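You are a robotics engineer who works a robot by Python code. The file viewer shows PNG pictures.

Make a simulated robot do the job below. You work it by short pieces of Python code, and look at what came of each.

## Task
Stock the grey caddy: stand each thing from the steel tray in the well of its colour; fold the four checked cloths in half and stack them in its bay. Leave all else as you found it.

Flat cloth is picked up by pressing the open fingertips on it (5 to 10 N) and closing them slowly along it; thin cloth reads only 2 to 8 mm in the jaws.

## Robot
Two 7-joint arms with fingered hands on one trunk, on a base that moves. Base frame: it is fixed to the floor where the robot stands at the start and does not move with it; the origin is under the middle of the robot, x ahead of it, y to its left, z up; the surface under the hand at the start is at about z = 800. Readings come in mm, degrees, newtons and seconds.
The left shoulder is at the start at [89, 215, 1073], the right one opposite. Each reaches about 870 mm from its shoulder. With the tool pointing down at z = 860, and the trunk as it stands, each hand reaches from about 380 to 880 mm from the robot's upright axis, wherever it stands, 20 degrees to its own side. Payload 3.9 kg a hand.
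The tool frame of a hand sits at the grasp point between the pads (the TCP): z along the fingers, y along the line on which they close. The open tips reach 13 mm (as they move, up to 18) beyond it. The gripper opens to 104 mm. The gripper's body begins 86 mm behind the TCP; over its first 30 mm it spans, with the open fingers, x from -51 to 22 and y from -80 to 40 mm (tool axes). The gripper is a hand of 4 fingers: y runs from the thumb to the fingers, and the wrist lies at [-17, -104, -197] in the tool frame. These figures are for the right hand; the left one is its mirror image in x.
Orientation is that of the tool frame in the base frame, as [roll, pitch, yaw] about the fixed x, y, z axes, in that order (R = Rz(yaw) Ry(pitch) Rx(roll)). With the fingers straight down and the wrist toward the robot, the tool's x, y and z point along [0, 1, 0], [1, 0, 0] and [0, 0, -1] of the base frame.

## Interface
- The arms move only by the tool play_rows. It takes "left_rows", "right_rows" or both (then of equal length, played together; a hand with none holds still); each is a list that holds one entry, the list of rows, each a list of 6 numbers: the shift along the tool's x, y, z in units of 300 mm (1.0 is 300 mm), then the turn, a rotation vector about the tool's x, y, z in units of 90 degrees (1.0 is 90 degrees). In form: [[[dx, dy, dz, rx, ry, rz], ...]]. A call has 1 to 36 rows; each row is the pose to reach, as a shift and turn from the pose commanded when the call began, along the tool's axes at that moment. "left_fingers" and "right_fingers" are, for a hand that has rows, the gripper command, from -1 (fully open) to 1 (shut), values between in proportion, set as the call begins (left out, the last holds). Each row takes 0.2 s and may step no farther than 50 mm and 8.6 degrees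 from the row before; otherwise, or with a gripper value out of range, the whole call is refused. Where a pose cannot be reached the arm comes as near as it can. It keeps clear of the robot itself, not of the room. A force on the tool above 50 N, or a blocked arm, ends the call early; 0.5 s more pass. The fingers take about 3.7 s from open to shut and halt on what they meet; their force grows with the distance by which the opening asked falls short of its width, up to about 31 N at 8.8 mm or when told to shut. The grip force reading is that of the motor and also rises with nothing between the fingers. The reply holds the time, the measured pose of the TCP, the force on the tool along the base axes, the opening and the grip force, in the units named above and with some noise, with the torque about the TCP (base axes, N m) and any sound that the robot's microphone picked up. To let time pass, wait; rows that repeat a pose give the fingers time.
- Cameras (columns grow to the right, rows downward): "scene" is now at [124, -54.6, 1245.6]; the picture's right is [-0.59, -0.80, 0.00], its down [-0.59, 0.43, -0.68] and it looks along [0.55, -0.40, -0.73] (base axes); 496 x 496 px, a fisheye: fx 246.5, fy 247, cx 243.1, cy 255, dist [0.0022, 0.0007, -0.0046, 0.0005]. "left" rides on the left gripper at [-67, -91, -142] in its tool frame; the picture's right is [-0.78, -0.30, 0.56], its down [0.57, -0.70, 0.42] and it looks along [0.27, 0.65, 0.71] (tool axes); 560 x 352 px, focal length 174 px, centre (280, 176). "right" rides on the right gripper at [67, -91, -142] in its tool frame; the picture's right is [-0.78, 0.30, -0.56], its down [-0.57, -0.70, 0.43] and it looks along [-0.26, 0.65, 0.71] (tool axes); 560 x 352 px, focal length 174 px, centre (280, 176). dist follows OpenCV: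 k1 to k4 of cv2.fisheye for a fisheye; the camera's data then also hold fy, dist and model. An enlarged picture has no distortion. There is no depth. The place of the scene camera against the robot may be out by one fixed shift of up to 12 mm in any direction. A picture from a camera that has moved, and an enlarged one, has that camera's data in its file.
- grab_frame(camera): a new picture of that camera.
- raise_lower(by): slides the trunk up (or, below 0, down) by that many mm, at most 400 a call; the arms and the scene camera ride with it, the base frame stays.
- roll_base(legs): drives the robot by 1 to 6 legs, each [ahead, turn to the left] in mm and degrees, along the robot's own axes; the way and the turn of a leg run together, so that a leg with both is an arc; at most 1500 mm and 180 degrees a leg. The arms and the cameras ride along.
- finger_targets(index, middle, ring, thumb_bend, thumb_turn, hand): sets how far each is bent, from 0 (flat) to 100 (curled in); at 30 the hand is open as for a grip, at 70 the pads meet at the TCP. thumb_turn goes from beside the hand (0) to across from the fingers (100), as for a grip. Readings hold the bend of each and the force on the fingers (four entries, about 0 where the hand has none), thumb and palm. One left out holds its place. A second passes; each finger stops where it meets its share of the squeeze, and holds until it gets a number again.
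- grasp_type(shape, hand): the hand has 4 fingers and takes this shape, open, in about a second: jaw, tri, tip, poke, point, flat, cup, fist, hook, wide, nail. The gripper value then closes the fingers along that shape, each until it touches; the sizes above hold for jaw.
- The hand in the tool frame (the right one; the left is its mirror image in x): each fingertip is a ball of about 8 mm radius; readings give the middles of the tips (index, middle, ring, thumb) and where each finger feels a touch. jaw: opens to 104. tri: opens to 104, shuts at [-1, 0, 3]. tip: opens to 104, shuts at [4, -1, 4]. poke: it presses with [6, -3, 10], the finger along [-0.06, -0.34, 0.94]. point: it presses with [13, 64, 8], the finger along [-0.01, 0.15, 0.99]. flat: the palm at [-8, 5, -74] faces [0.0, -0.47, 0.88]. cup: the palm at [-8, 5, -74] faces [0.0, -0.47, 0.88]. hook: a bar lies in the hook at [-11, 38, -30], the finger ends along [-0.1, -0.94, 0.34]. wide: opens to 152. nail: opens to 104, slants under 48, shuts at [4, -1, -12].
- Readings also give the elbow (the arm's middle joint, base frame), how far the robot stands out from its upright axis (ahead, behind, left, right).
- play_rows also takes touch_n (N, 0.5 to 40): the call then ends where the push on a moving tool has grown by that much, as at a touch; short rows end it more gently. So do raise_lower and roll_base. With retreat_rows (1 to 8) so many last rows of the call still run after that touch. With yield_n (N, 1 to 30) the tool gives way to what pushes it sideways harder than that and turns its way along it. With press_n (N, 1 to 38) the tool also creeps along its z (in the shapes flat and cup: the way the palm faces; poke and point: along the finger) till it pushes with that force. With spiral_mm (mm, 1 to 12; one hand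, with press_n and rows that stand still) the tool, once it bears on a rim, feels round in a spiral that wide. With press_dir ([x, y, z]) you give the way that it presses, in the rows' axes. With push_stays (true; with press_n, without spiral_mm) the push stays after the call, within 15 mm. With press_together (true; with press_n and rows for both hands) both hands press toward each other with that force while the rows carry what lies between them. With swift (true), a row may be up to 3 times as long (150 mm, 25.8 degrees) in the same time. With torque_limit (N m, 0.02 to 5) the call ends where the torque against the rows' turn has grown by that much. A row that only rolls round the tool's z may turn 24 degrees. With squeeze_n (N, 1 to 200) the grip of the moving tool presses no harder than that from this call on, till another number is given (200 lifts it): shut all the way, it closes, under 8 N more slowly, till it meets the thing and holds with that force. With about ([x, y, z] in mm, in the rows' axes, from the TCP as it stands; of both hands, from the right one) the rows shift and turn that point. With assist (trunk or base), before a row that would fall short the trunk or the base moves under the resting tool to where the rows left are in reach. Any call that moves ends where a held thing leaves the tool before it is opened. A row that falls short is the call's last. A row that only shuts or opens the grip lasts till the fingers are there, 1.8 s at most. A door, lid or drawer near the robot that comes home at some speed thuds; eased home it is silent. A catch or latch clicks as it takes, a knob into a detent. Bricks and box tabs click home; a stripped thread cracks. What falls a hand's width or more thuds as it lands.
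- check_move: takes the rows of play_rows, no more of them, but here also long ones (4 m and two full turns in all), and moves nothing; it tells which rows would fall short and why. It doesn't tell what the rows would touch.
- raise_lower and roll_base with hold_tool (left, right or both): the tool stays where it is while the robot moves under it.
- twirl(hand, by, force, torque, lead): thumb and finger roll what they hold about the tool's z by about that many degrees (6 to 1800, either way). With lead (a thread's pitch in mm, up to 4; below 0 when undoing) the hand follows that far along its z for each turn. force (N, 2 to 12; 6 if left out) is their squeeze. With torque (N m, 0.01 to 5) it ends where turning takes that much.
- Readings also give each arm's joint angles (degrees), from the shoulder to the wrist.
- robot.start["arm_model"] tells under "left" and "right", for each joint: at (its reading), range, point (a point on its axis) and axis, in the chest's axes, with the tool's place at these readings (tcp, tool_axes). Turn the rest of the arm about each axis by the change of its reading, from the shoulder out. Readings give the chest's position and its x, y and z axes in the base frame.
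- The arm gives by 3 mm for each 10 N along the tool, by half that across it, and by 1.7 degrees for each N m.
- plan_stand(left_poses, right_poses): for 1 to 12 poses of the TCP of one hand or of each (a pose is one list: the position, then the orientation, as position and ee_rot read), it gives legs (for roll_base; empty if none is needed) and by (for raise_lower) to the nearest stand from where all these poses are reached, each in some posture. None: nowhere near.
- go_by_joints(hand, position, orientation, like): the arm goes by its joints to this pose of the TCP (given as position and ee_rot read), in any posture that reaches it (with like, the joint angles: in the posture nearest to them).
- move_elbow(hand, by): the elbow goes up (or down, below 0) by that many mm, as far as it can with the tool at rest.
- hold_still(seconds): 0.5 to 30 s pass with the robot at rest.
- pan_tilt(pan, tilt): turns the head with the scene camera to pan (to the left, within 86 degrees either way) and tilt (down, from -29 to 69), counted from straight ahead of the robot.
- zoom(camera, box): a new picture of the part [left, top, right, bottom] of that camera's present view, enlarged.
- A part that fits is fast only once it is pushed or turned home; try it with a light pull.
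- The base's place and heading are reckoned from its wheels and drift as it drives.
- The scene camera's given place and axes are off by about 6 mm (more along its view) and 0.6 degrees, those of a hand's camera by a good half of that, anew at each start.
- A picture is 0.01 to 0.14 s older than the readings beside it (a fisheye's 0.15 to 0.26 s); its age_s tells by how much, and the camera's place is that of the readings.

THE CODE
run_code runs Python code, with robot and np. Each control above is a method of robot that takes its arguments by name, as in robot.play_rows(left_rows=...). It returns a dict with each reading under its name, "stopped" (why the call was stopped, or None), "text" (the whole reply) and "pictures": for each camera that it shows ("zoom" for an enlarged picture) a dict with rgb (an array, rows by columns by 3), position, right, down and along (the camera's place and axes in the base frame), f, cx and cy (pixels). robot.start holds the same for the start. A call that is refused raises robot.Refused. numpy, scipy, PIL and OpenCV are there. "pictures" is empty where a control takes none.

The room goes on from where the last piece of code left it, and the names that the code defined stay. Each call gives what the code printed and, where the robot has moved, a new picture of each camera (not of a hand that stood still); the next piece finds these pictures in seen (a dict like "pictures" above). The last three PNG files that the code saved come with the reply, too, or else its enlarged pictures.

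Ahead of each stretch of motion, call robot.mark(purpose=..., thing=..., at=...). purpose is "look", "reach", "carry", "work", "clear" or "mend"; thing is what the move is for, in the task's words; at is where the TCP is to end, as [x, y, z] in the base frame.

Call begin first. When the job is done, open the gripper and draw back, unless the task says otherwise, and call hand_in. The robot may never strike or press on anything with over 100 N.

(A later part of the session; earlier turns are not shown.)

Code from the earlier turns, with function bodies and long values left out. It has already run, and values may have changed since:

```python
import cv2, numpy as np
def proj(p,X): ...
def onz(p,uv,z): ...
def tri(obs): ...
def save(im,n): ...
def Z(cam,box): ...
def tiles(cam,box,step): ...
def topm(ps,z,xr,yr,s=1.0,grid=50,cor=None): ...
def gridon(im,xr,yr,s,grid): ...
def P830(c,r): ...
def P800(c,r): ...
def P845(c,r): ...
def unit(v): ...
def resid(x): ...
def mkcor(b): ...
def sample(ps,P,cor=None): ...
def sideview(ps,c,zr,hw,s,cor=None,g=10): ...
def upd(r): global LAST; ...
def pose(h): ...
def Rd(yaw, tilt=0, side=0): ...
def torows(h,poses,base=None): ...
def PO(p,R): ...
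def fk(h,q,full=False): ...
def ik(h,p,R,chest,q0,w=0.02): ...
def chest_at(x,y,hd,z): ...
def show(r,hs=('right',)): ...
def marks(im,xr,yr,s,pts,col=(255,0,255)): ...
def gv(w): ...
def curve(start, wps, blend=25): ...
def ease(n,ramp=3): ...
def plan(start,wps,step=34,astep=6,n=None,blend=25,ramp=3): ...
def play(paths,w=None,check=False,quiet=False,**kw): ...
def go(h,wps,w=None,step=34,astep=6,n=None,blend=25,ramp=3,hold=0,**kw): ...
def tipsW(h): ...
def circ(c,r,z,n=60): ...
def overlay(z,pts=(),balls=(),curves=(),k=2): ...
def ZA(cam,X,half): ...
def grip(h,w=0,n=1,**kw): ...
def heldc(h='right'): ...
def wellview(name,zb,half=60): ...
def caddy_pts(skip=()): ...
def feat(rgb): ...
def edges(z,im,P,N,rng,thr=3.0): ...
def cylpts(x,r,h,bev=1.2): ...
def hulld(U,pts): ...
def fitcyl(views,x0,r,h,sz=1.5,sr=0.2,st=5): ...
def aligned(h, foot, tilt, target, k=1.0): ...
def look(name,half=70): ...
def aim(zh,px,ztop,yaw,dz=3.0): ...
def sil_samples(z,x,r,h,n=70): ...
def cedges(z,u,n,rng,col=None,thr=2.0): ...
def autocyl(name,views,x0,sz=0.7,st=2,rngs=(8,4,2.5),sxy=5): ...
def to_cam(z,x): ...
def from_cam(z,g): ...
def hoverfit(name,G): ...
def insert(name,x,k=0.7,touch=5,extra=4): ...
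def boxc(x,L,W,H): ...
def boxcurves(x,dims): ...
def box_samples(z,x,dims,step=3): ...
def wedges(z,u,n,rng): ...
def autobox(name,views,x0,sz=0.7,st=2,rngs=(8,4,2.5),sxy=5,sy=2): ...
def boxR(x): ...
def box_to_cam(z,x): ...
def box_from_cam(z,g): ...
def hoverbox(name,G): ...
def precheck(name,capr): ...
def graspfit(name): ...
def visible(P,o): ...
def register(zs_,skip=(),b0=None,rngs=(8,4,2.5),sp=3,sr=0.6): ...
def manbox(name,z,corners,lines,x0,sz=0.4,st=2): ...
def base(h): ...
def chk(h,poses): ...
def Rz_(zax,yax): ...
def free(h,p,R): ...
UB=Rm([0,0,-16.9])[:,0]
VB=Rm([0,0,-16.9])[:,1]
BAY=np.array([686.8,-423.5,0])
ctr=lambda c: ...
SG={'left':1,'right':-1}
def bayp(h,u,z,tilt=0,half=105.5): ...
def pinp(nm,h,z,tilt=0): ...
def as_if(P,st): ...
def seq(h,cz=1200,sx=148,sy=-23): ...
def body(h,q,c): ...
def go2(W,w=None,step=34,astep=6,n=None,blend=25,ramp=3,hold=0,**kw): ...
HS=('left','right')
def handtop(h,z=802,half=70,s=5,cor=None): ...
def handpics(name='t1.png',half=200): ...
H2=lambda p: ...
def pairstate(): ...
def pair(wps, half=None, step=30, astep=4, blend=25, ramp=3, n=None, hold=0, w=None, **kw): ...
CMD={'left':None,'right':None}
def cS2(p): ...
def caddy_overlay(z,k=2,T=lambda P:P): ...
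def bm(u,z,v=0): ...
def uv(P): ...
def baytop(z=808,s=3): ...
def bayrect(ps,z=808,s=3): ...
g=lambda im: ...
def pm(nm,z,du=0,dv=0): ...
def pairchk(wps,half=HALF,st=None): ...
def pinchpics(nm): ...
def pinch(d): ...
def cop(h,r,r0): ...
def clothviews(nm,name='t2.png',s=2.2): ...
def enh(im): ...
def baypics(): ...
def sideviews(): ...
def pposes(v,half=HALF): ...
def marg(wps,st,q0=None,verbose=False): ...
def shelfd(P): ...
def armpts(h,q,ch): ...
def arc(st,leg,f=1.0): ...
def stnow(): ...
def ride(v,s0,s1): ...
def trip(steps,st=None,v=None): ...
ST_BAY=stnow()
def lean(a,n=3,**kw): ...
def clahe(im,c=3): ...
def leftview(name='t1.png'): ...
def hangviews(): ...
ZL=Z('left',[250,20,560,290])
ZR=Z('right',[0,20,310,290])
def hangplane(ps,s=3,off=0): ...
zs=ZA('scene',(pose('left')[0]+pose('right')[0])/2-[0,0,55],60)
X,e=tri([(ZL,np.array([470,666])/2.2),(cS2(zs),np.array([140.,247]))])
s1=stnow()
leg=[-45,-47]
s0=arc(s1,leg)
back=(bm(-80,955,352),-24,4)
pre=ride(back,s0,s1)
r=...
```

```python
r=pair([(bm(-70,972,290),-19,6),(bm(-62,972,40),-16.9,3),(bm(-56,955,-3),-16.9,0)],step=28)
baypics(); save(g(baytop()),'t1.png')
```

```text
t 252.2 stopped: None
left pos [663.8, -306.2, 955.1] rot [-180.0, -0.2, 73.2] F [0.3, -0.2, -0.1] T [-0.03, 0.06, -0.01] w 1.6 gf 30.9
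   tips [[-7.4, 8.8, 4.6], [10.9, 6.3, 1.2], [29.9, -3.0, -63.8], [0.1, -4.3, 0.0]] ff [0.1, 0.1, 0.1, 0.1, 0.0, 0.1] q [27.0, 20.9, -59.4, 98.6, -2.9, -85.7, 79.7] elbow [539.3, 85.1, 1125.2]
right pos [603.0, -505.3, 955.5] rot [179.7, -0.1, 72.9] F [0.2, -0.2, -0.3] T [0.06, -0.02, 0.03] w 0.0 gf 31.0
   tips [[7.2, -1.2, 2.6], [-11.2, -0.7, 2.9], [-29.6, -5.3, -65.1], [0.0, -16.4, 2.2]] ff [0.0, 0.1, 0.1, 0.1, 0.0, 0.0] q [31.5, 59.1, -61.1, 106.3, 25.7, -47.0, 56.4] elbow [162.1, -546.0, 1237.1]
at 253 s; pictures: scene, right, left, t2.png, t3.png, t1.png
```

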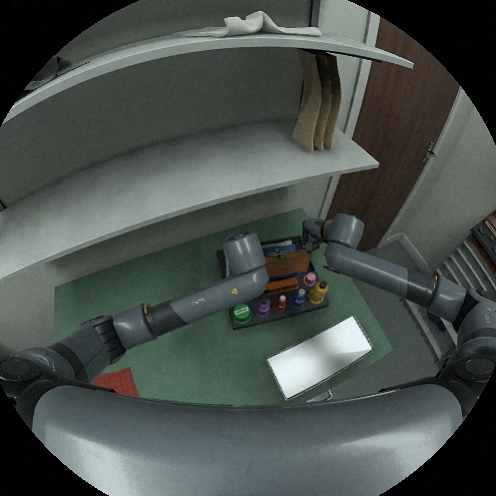

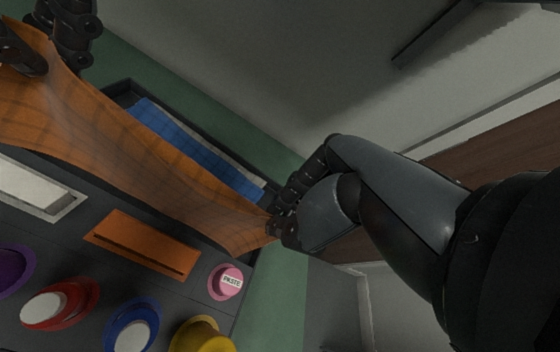

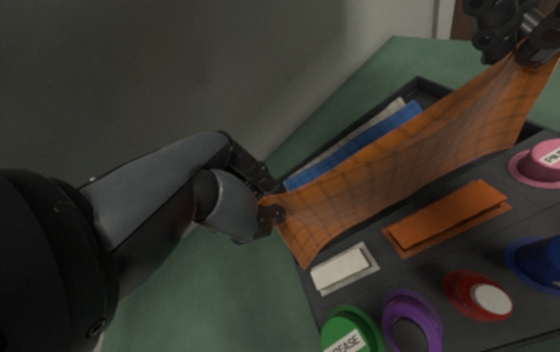

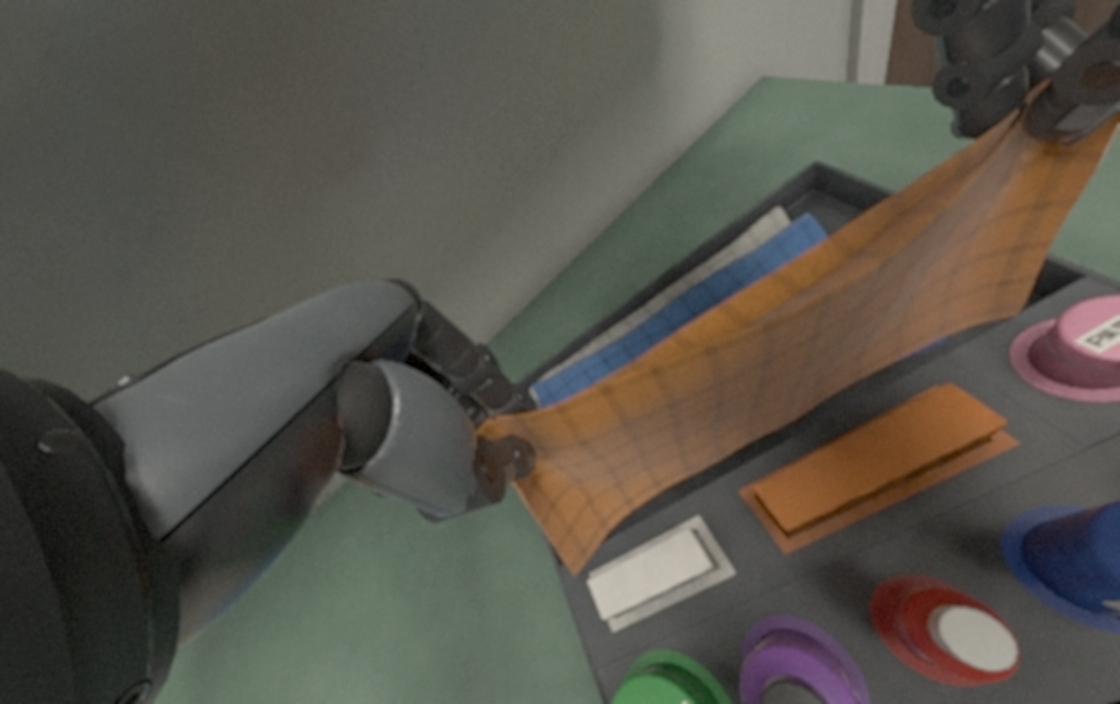

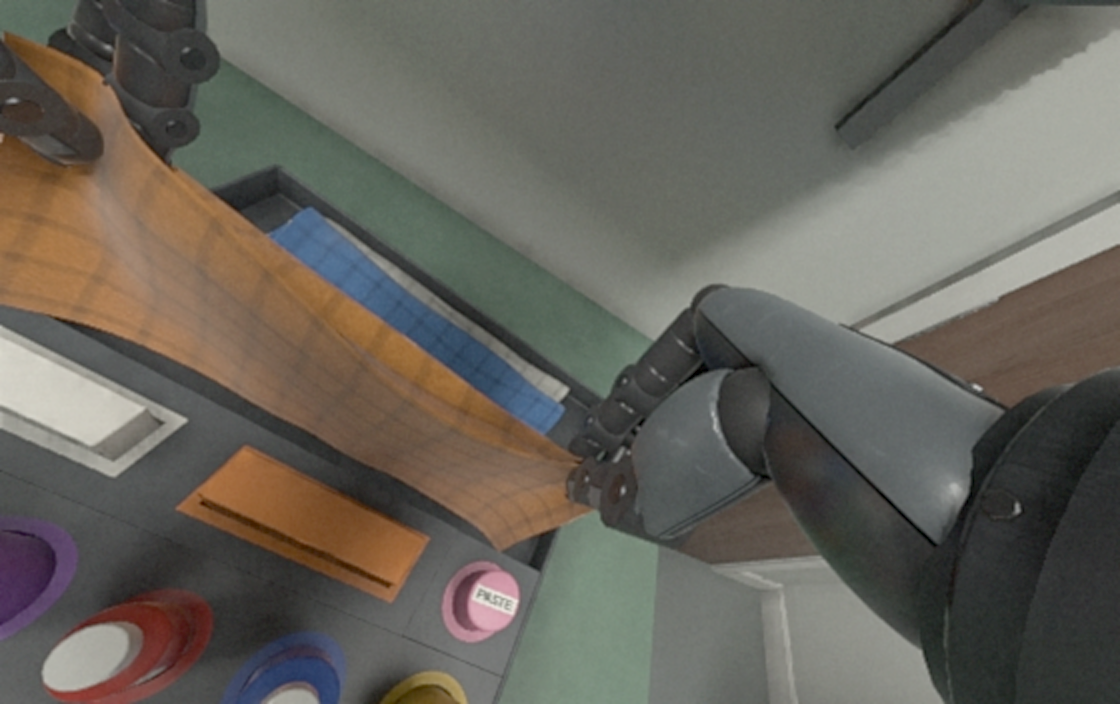

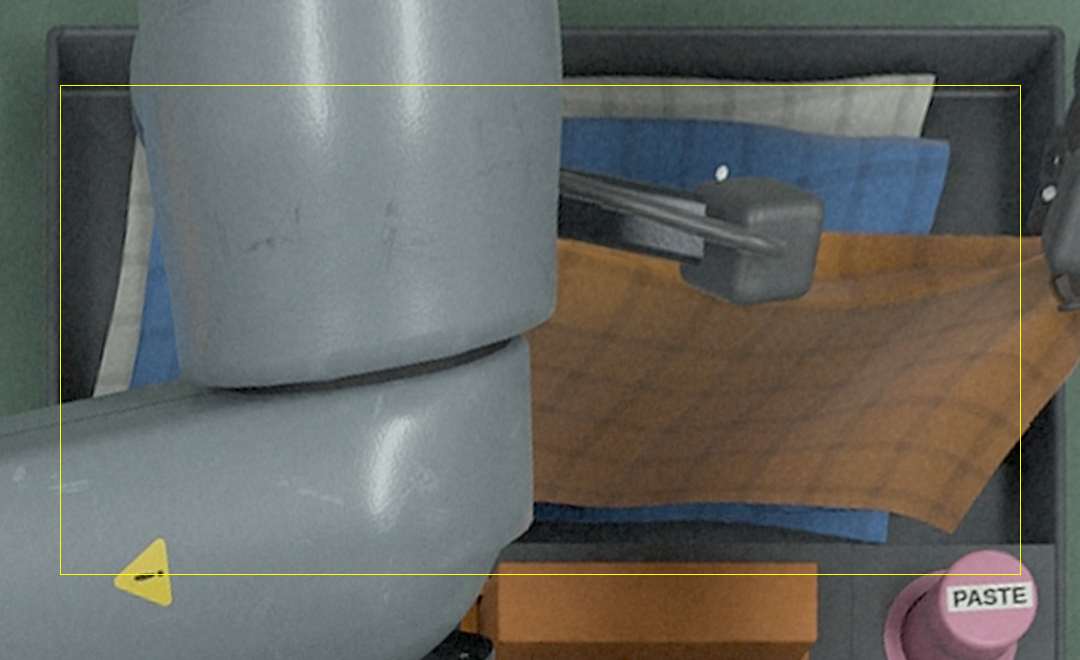

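```python
ZL=Z('left',[240,0,560,330]); ZR=Z('right',[0,0,320,330]); sc=cS2(robot.grab_frame(camera='scene')['pictures']['scene'])
def bpx(px,py,z=808,s=3): return BAY+(110-py/s)*UB+(180-px/s)*VB+[0,0,z]
X,e=tri([(ZL,np.array([1020,315])/2),(ZR,np.array([500,550])/2),(sc,proj(sc,bpx(952,533)))]); print('right corner',uv(X),e)
for z in (880,870,860,850,840): print(z,'left corner',uv(onz(ZL,np.array([575,575])/2,z)),'dist',np.linalg.norm(onz(ZL,np.array([575,575])/2,z)-pose('left')[0]).round())
for z in (850,840,830,820):
    print(z,'scene hem',[uv(onz(sc,proj(sc,bpx(*q)),z))[:2] for q in [(540,502),(700,502),(850,508)]],'left cam hem',[uv(onz(ZL,np.array(q)/2,z))[:2] for q in [(660,492),(800,415),(900,350)]])
print(uv(pose('left')[0]),uv(pose('right')[0]))
```

```text
right corner [ -86.  -117.   848.5] [5.6, 4.9, 3.7]
880 left corner [-96.8 136.  880. ] dist 91.0
870 left corner [-94.6 140.5 870. ] dist 100.0
860 left corner [-92.3 145.1 860. ] dist 109.0
850 left corner [-90.1 149.6 850. ] dist 119.0
840 left corner [-87.8 154.2 840. ] dist 129.0
850 scene hem [array([-78.8,  10.2]), array([-78.8, -40.2]), array([-80.7, -87.4])] left cam hem [array([-70.9,  74.3]), array([-71.5, -16.1]), array([-67.5, -74. ])]
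840 scene hem [array([-73.7,   7.8]), array([-73.7, -43.3]), array([-75.6, -91.2])] left cam hem [array([-67.8,  75.8]), array([-68.5, -18.2]), array([-64.3, -78.5])]
830 scene hem [array([-68.6,   5.3]), array([-68.6, -46.5]), array([-70.5, -95. ])] left cam hem [array([-64.8,  77.4]), array([-65.5, -20.4]), array([-61.1, -82.9])]
820 scene hem [array([-63.5,   2.9]), array([-63.5, -49.6]), array([-65.5, -98.8])] left cam hem [array([-61.7,  78.9]), array([-62.5, -22.5]), array([-58. , -87.4])]
[-56.1 105.5 955.1] [ -56.4 -102.6  955.5]
at 253 s; pictures: 1011_zoom.png, 1012_zoom.png
```

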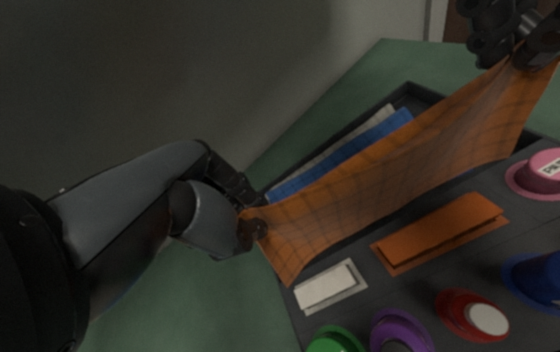

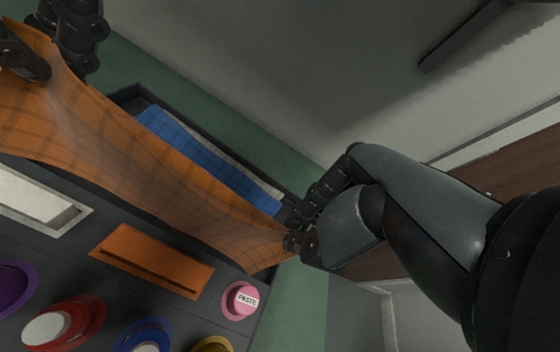

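```python
V=-7
def hp(h,u,z,tilt,yaw=-16.9,hf=104): return (bm(u,z,V+SG[h]*hf),Rd(yaw,tilt))
W={'right':[hp('right',-50,937,0),hp('right',-37,912,-4),hp('right',2,884,-12,-15),hp('right',44,849,-21,-13)],
   'left':[hp('left',-48,930,0),hp('left',-36,900,-4),hp('left',-6,876,-12,-15),hp('left',27,849,-23,-13)]}
go2(W,step=14,astep=3,check=True)
r=go2(W,step=14,astep=3)
baypics(); save(g(baytop()),'t1.png')
```

```text
every row is in reach
left fingertips at the last pose, as now bent (base frame): [[747.0, -344.0, 841.0], [750.0, -325.0, 846.0], [770.0, -310.0, 910.0], [739.0, -334.0, 851.0]]
right fingertips at the last pose, as now bent (base frame): [[698.0, -531.0, 847.0], [694.0, -548.0, 847.0], [709.0, -571.0, 912.0], [683.0, -535.0, 853.0]]
t 256.5 stopped: None
right pos [698.1, -537.6, 849.0] rot [-159.1, 0.0, 77.1] F [-0.5, -0.9, -0.2] T [0.18, -0.1, 0.02] w 0.0 gf 30.5
   tips [[7.2, -1.2, 2.6], [-11.8, -2.1, 2.9], [-29.6, -5.3, -65.1], [0.0, -16.4, 2.2]] ff [0.1, 0.0, 0.1, 0.0, 0.2, 0.0] q [58.4, 14.7, -69.1, 26.4, 71.3, -47.6, 6.1] elbow [380.1, -417.1, 1227.0]
left pos [742.5, -333.9, 849.1] rot [-156.8, 0.0, 77.1] F [-0.1, -0.3, 0.1] T [-0.01, -0.02, 0.0] w 1.6 gf 30.7
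   tips [[-7.4, 8.8, 4.6], [10.9, 6.3, 1.2], [29.9, -3.0, -63.8], [0.1, -4.3, 0.0]] ff [0.1, 0.1, 0.0, 0.0, 0.0, 0.1] q [44.2, 6.0, -50.7, 48.4, 26.8, -68.3, 63.4] elbow [552.9, -26.0, 1168.9]
at 257 s; pictures: scene, right, left, t2.png, t3.png, t1.png
```

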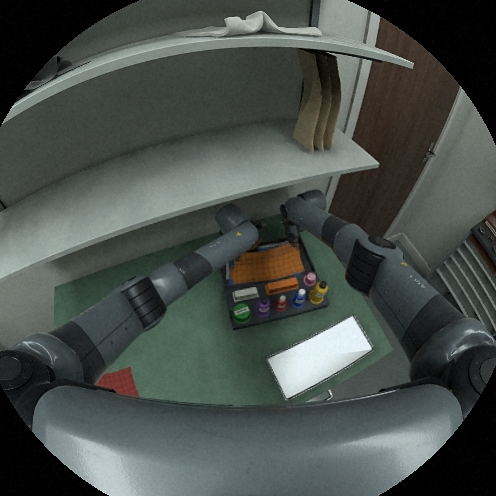

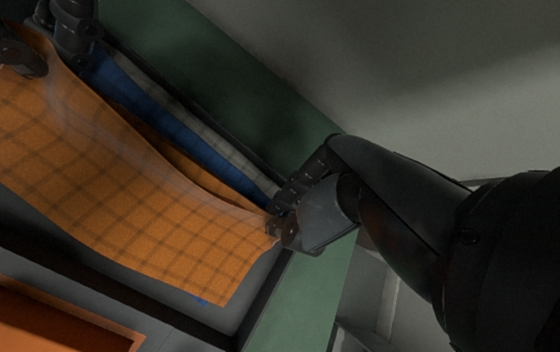

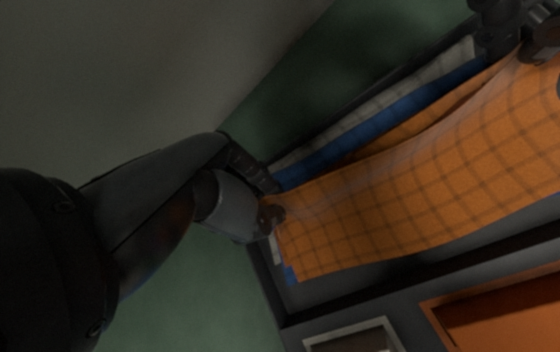

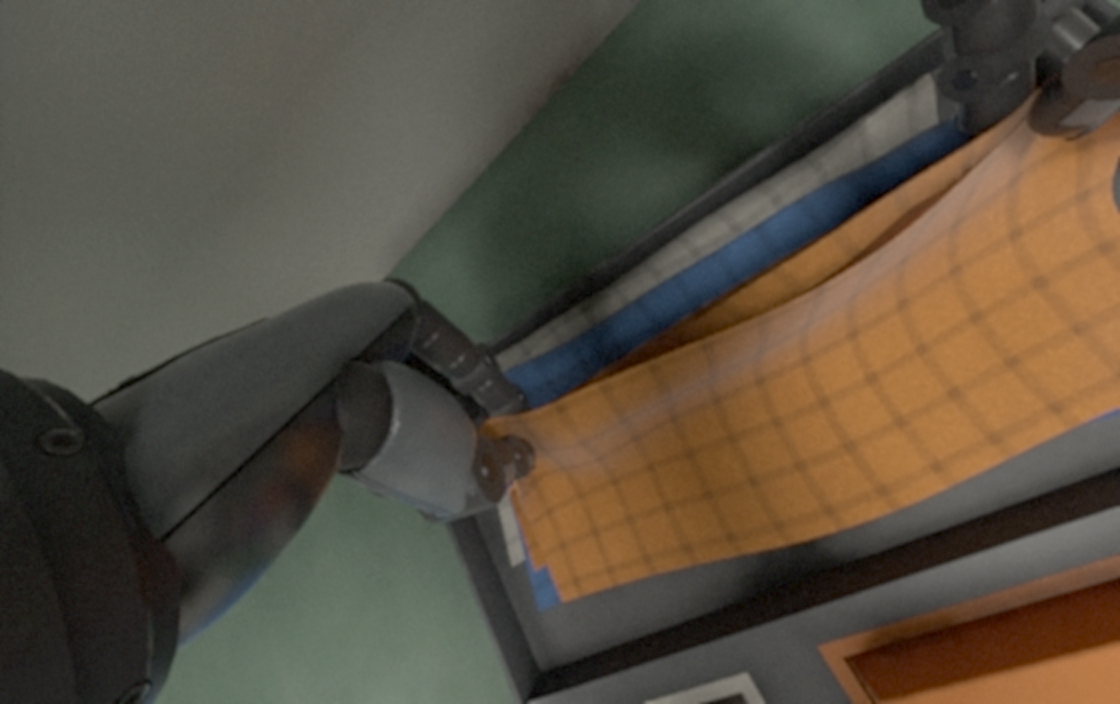

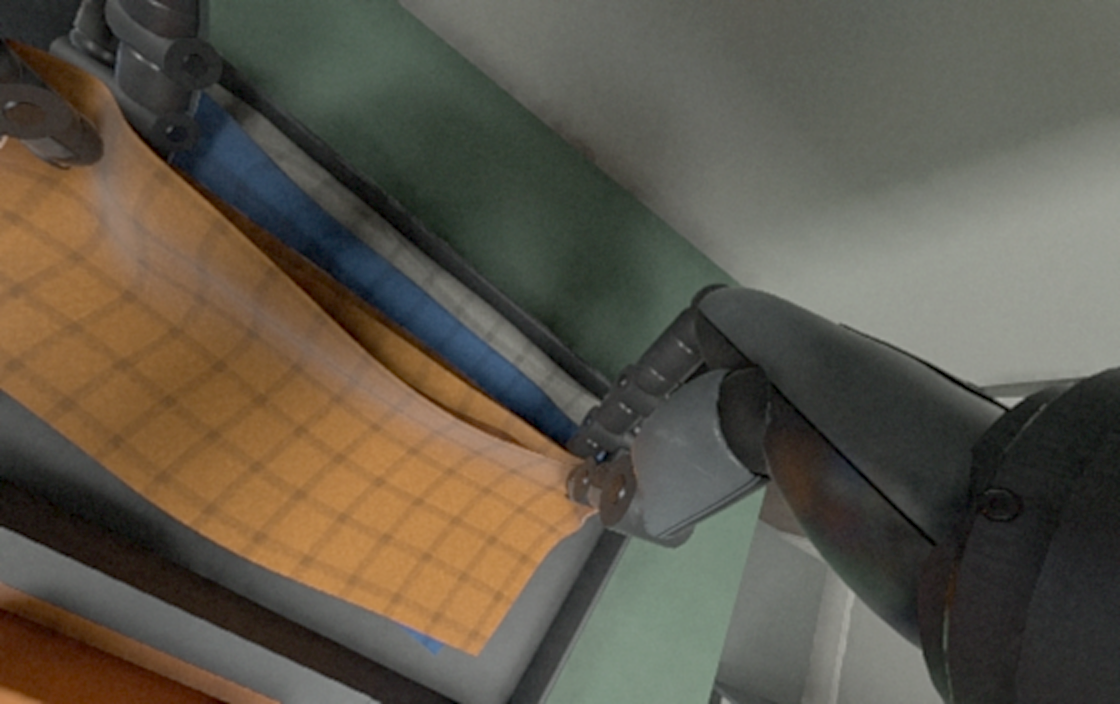

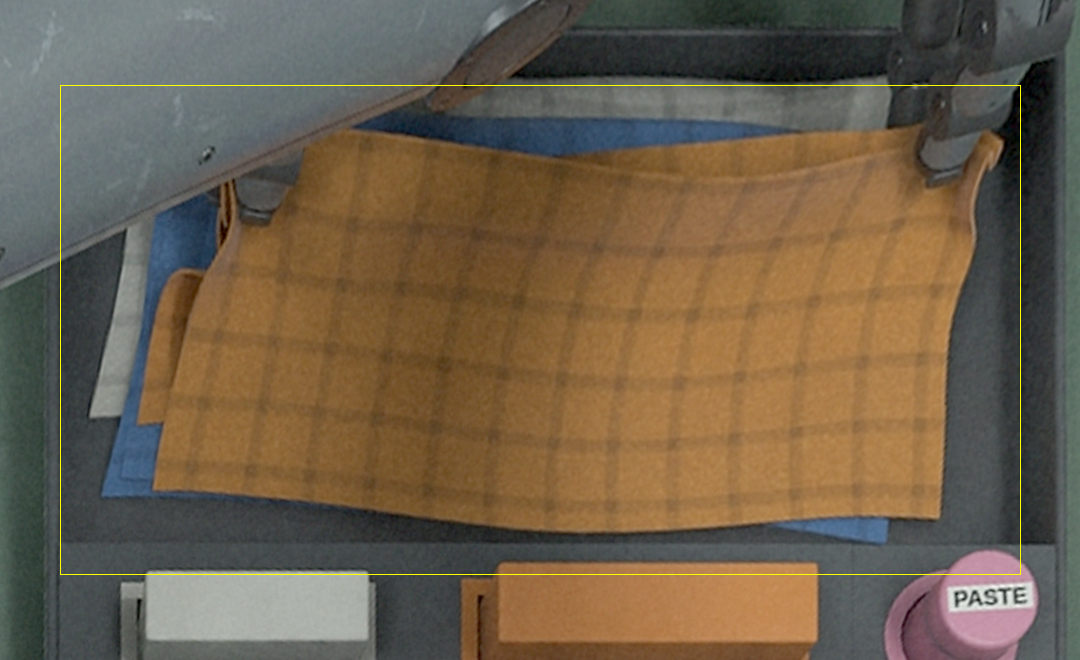

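```python
a=ZA('scene',bm(5,825,120),41); b=ZA('scene',bm(5,825,-125),41)
def crop2(z,X,h=125,k=2.8):
    u=proj(z,X).astype(int); H,W=z['rgb'].shape[:2]; l=int(np.clip(u[0]-h,0,W-2*h)); t=int(np.clip(u[1]-h,0,H-2*h))
    return cv2.resize(z['rgb'][t:t+2*h,l:l+2*h],None,fx=k,fy=k,interpolation=cv2.INTER_CUBIC)
save(np.hstack([clahe(crop2(a,bm(5,825,120)),2),clahe(crop2(b,bm(5,825,-125)),2)]),'t1.png')
zl=ZA('left',bm(-10,825,125),60); zr=ZA('right',bm(-10,825,-130),60)
save(clahe(cv2.resize(np.vstack([zl['rgb'],zr['rgb']]),None,fx=1.7,fy=1.7,interpolation=cv2.INTER_CUBIC),2),'t2.png')
```

```text
at 257 s; pictures: t1.png, t2.png
```

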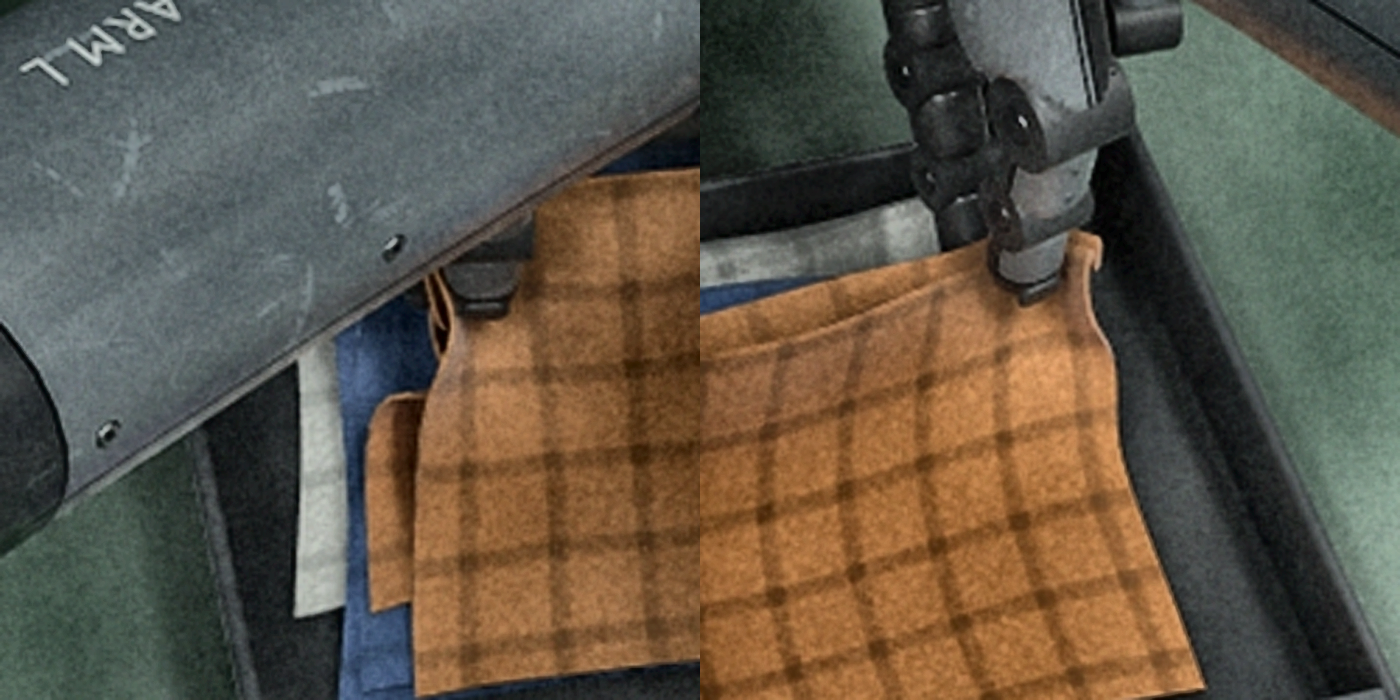

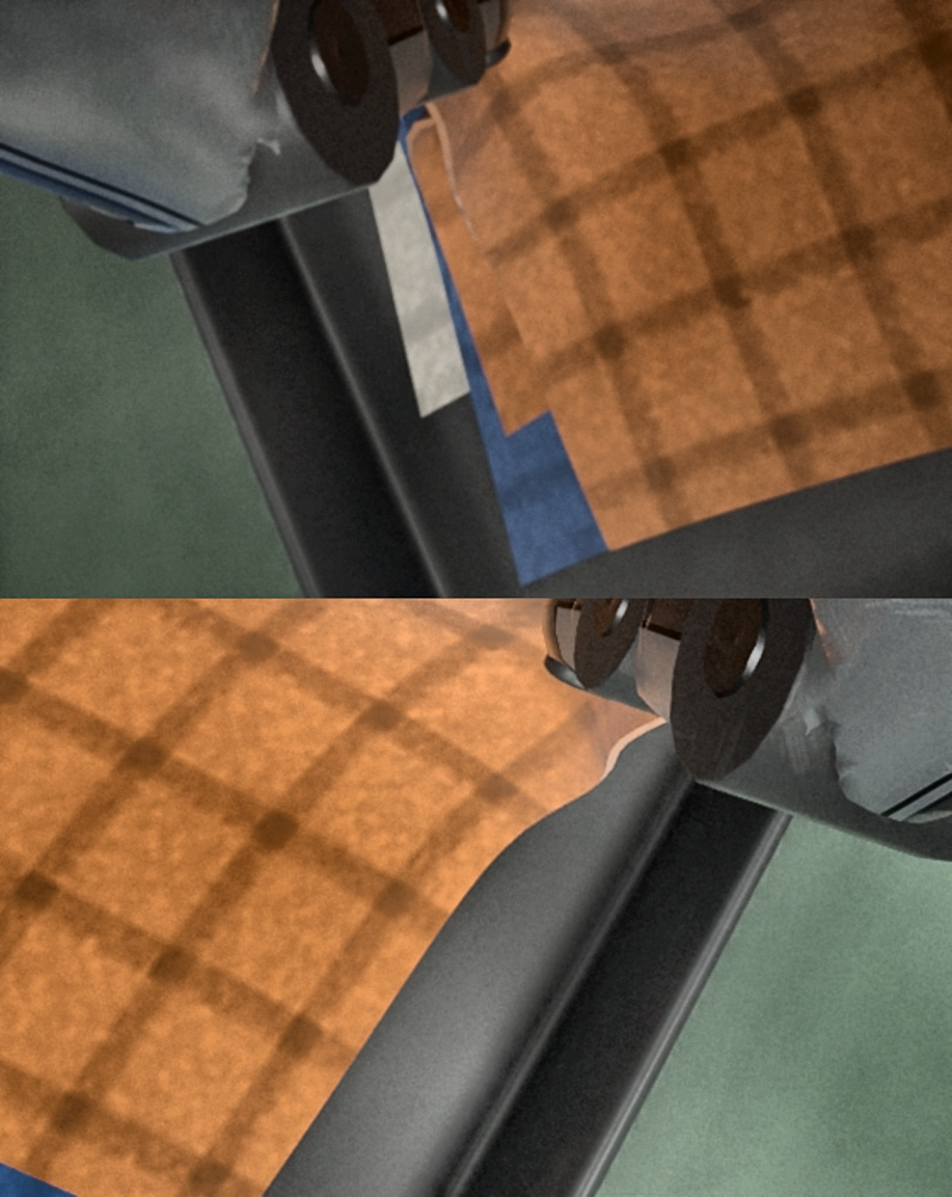

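```python
W={'right':[hp('right',56,844,-19,-13)],'left':[hp('left',44,841,-24,-13)]}
go2(W,step=7,astep=3,check=True)
r=go2(W,step=7,astep=3,touch_n=5)
baypics(); save(g(baytop()),'t1.png')
```

```text
right hand would fall short: row 3, 4, 5 (row 3: the arm is stretched; short by 6.0 mm and 1.0 degrees; the last pose is in reach with the trunk moved by -150.0 mm; with assist the robot looks for a place from which the rows are in reach)
left fingertips at the last pose, as now bent (base frame): [[763.0, -349.0, 833.0], [766.0, -330.0, 838.0], [787.0, -315.0, 901.0], [756.0, -339.0, 843.0]]
right fingertips at the last pose, as now bent (base frame): [[709.0, -534.0, 842.0], [704.0, -552.0, 842.0], [719.0, -574.0, 907.0], [694.0, -538.0, 848.0]]
t 258.2 stopped: None
right pos [700.4, -538.8, 847.0] rot [-159.8, -0.2, 76.9] F [-0.3, -0.5, -0.4] T [0.12, -0.08, 0.02] w 0.0 gf 31.1
   tips [[7.2, -1.2, 2.6], [-11.8, -2.1, 2.9], [-29.6, -5.3, -65.1], [0.0, -16.4, 2.2]] ff [0.0, 0.1, 0.0, 0.1, 0.1, 0.0] q [62.1, 13.1, -83.6, 21.7, 87.7, -43.5, 3.9] elbow [390.1, -408.0, 1235.9]
left pos [753.5, -338.0, 843.2] rot [-156.2, -0.2, 77.0] F [0.2, 0.2, 0.3] T [-0.08, 0.04, 0.0] w 1.6 gf 31.4
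   tips [[-7.4, 8.8, 4.6], [10.9, 6.3, 1.2], [29.9, -3.0, -63.8], [0.0, -3.1, 0.2]] ff [0.0, 0.0, 0.0, 0.1, 0.0, 0.0] q [48.1, 3.1, -51.0, 39.1, 29.8, -64.6, 60.7] elbow [552.0, -48.1, 1182.9]
at 261 s; pictures: scene, left, t2.png, t3.png, t1.png
```

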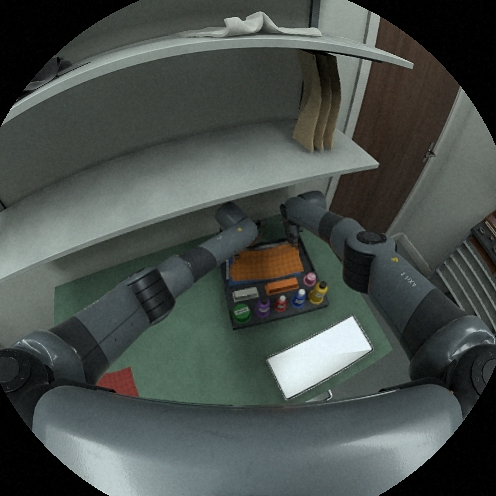

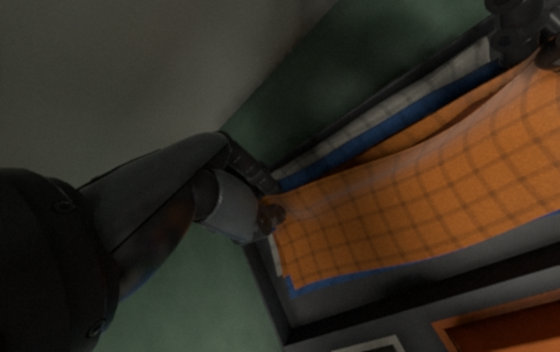

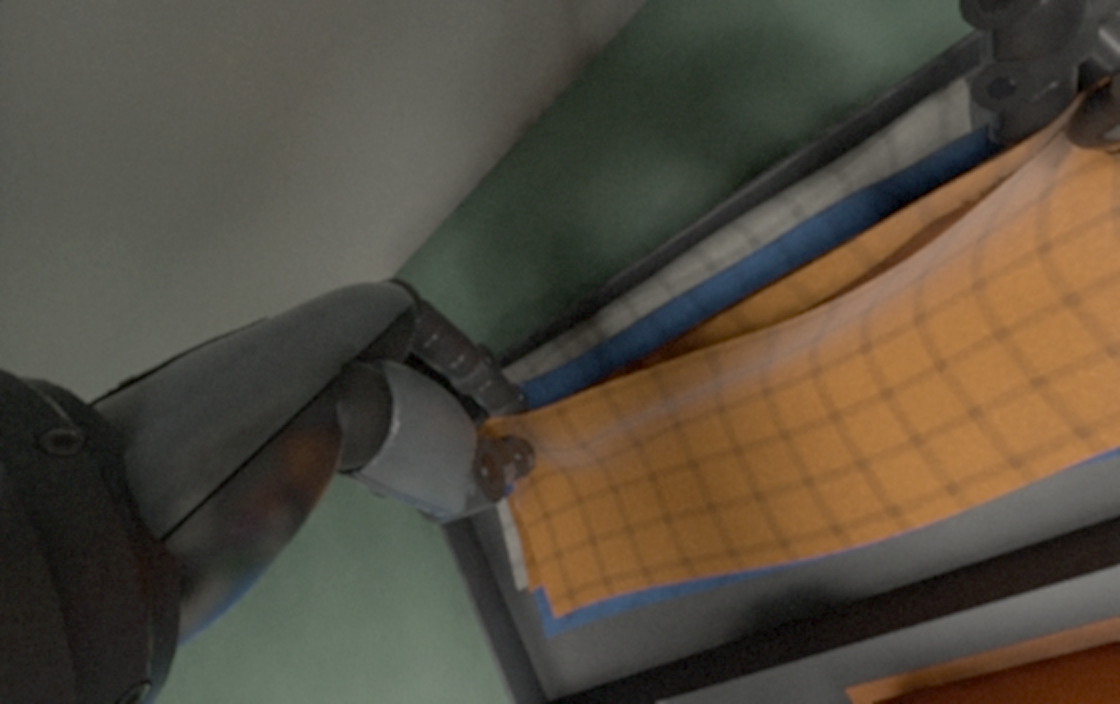

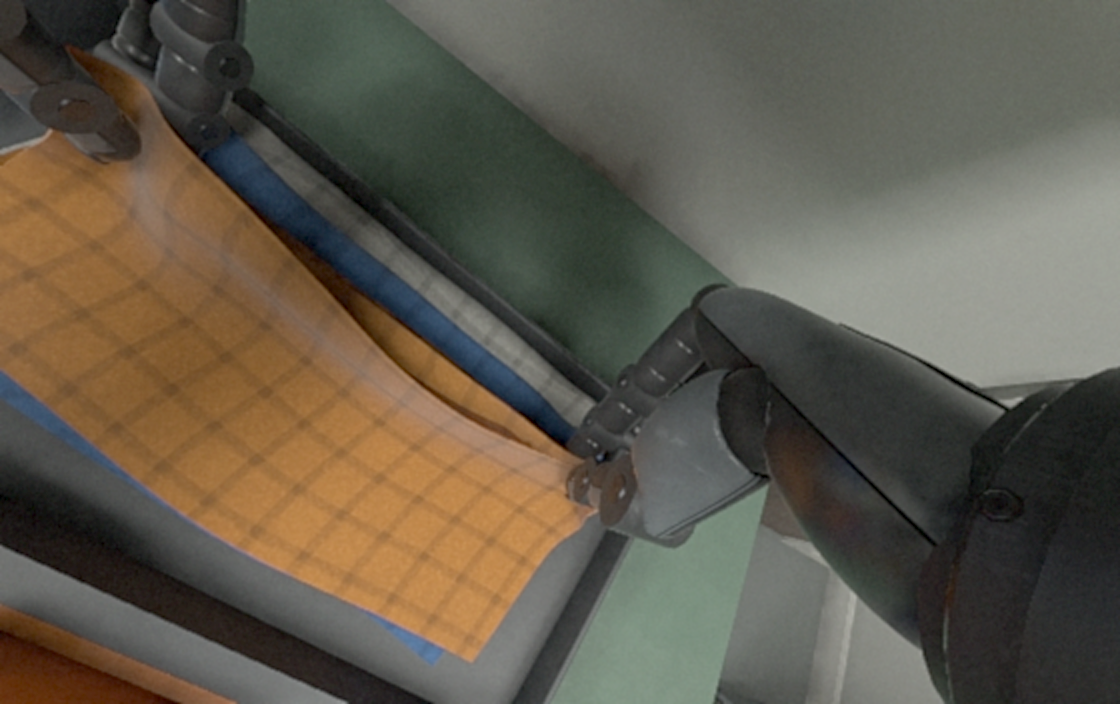

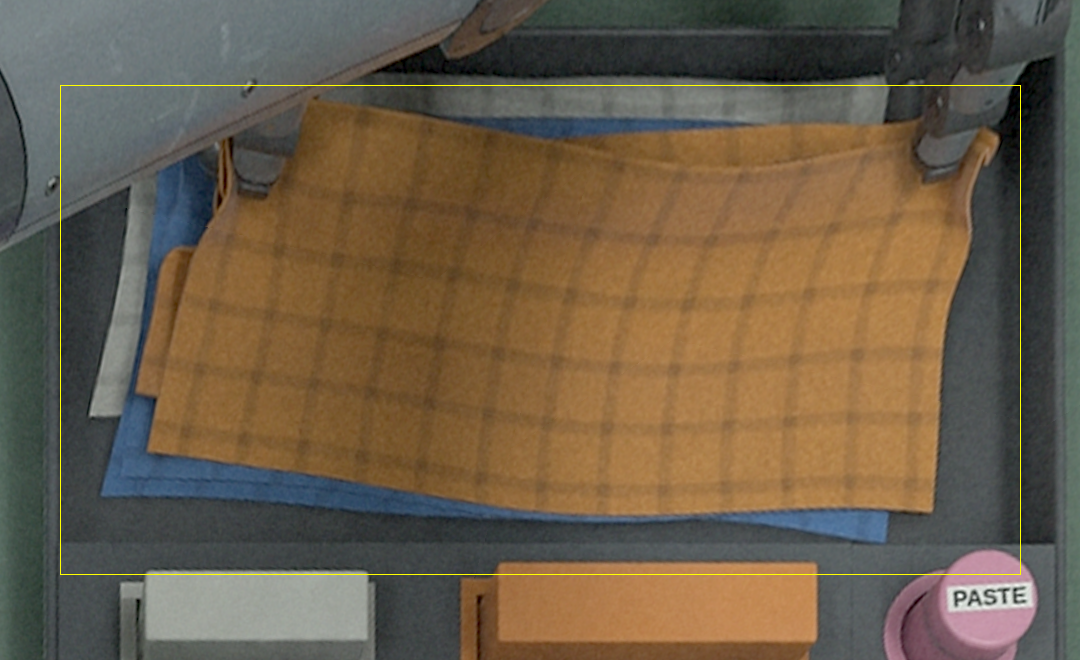

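```python
robot.mark(purpose='clear',thing='orange checked cloth',at=list(map(float,bm(56,895,-7))))
CMD['left']=CMD['right']=None
ps={}
for h in HS:
    p,R=base(h); t0=-24 if h=='left' else -20
    hold=[(p+[0,0,dz],R) for dz in (1,2,3,4,5)]
    ps[h]=hold+plan(hold[-1],[(p+[0,0,52]+(17 if h=='left' else 12)*UB,Rd(-13,-8))],step=14,astep=4,n=6,ramp=2)
play(ps,check=True)
r=play(ps,w=27)
baypics(); save(g(baytop()),'t1.png')
```

```text
every row is in reach
left fingertips at the last pose, as now bent (base frame): [[777.0, -353.0, 889.0], [778.0, -333.0, 894.0], [782.0, -315.0, 959.0], [767.0, -342.0, 896.0]]
right fingertips at the last pose, as now bent (base frame): [[712.0, -535.0, 896.0], [707.0, -552.0, 897.0], [709.0, -572.0, 964.0], [696.0, -538.0, 899.0]]
t 264.4 stopped: None
left pos [769.8, -341.9, 895.5] rot [-172.1, 0.3, 77.1] F [0.1, 0.3, 0.3] T [-0.04, 0.01, -0.02] w 27.2 gf 0.0
   tips [[-10.1, 20.1, 3.7], [10.7, 21.5, 3.9], [29.9, -6.9, -54.2], [0.2, -22.3, 3.3]] ff [0.1, 0.0, 0.1, 0.0, 0.0, 0.1] q [40.8, 12.7, -54.7, 63.6, 12.8, -69.2, 74.2] elbow [563.0, 9.1, 1160.1]
right pos [712.3, -541.5, 899.0] rot [-171.9, -0.1, 77.0] F [0.2, -0.6, -0.3] T [0.09, 0.01, 0.04] w 27.2 gf 0.0
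   tips [[8.3, 22.0, 4.2], [-10.5, 21.6, 4.1], [-30.1, -7.3, -54.5], [-0.4, -22.6, 2.1]] ff [0.0, 0.1, 0.0, 0.0, 0.1, 0.1] q [62.8, 38.3, -91.2, 64.1, 63.9, -32.4, 38.9] elbow [325.8, -508.9, 1274.9]
at 264 s; pictures: scene, right, left, t2.png, t3.png, t1.png
```

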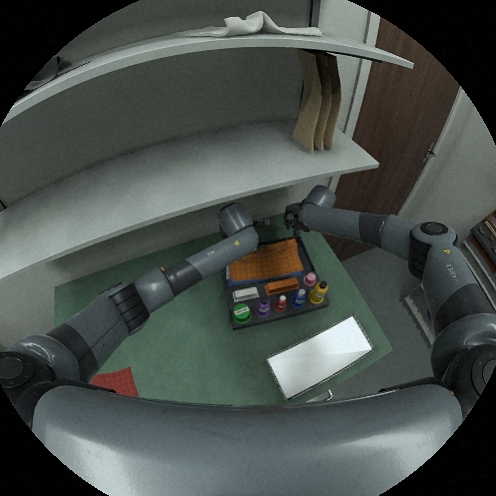

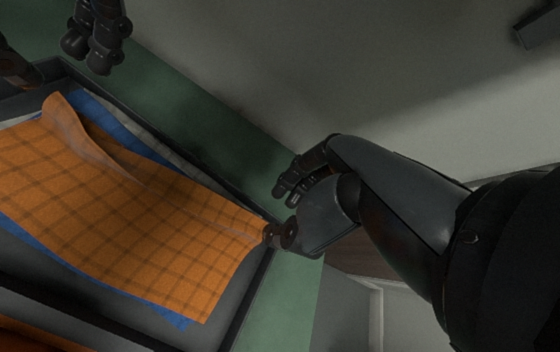

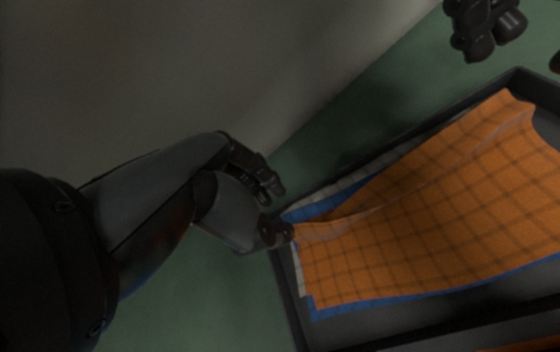

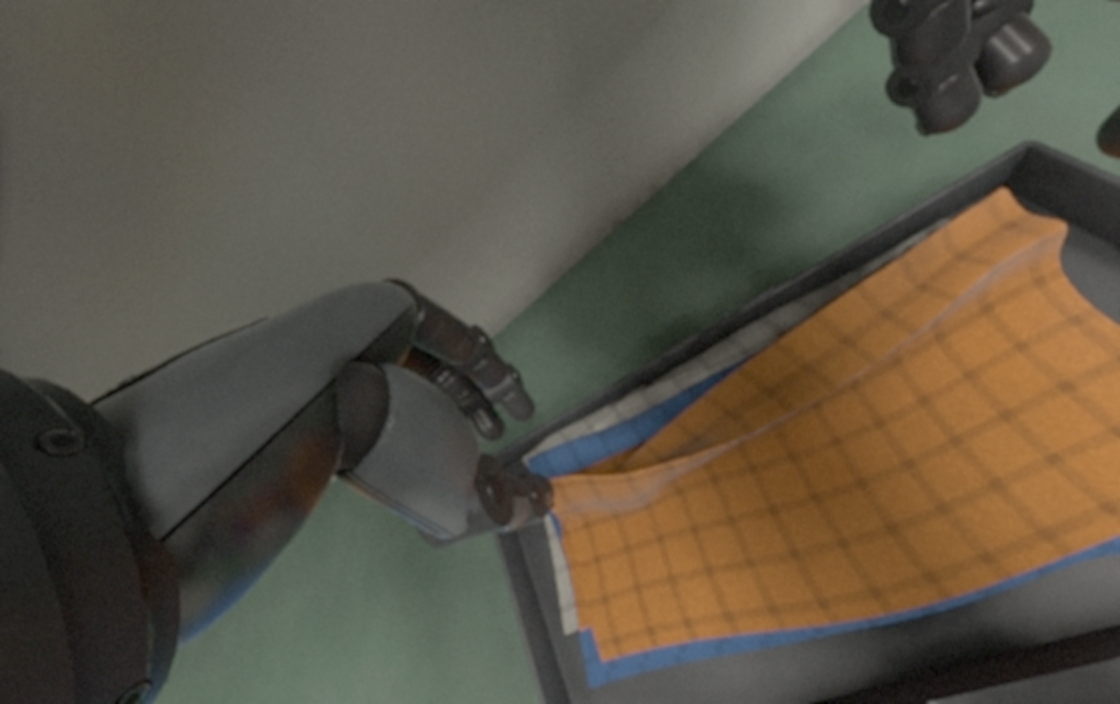

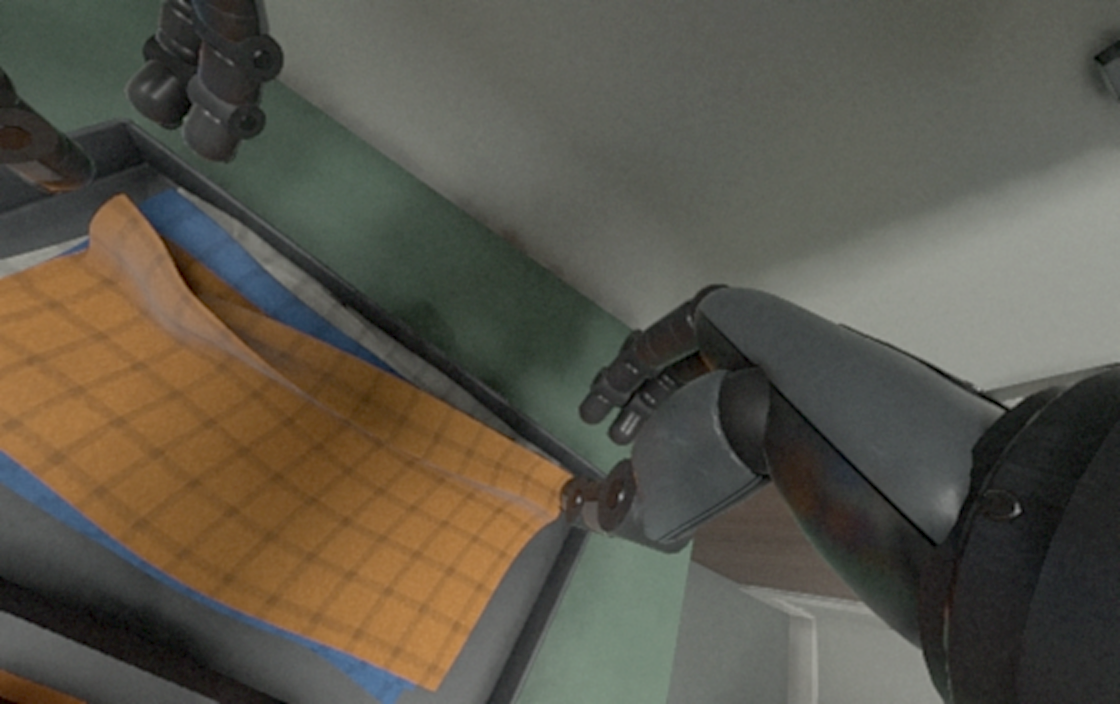

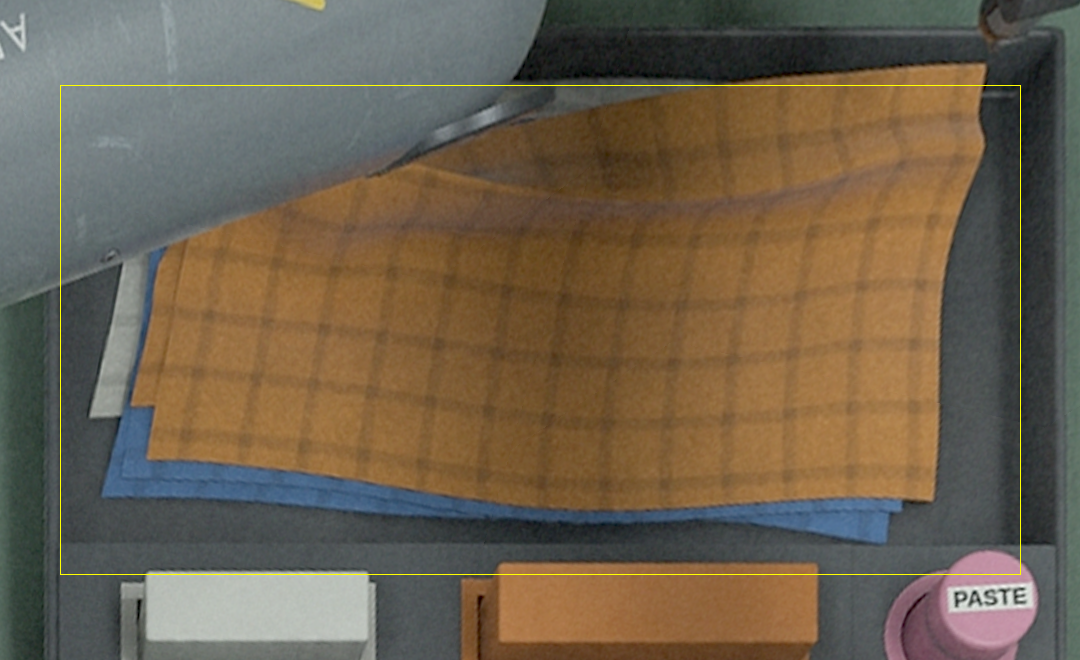

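```python
pl=tiles('left',[240,40,560,340],160); pr=tiles('right',[0,60,300,340],160)
save(np.vstack([clahe(bayrect(pl,820,3),2),clahe(bayrect(pr,820,3),2)]),'t1.png')
zr=ZA('right',bm(40,830,100),70); zl=ZA('left',bm(40,830,100),70)
save(clahe(cv2.resize(np.vstack([zl['rgb'],zr['rgb']]),None,fx=1.8,fy=1.8,interpolation=cv2.INTER_CUBIC),2),'t2.png')
zl2=ZA('left',bm(50,825,-120),60); b=ZA('scene',bm(25,825,-125),41)
save(np.hstack([clahe(cv2.resize(zl2['rgb'],None,fx=700/352,fy=700/352,interpolation=cv2.INTER_CUBIC),2)[:700,150:950],clahe(crop2(b,bm(25,825,-125)),2)]),'t3.png')
print([uv(np.array(p['position'])) for p in (zl,zr,cS2(b))])
```

```text
[array([  -9.5,   30. , 1049.4]), array([ -15.8,  -43.4, 1053. ]), array([-444.9,  184.2, 1565.6])]
at 264 s; pictures: t1.png, t2.png, t3.png
```

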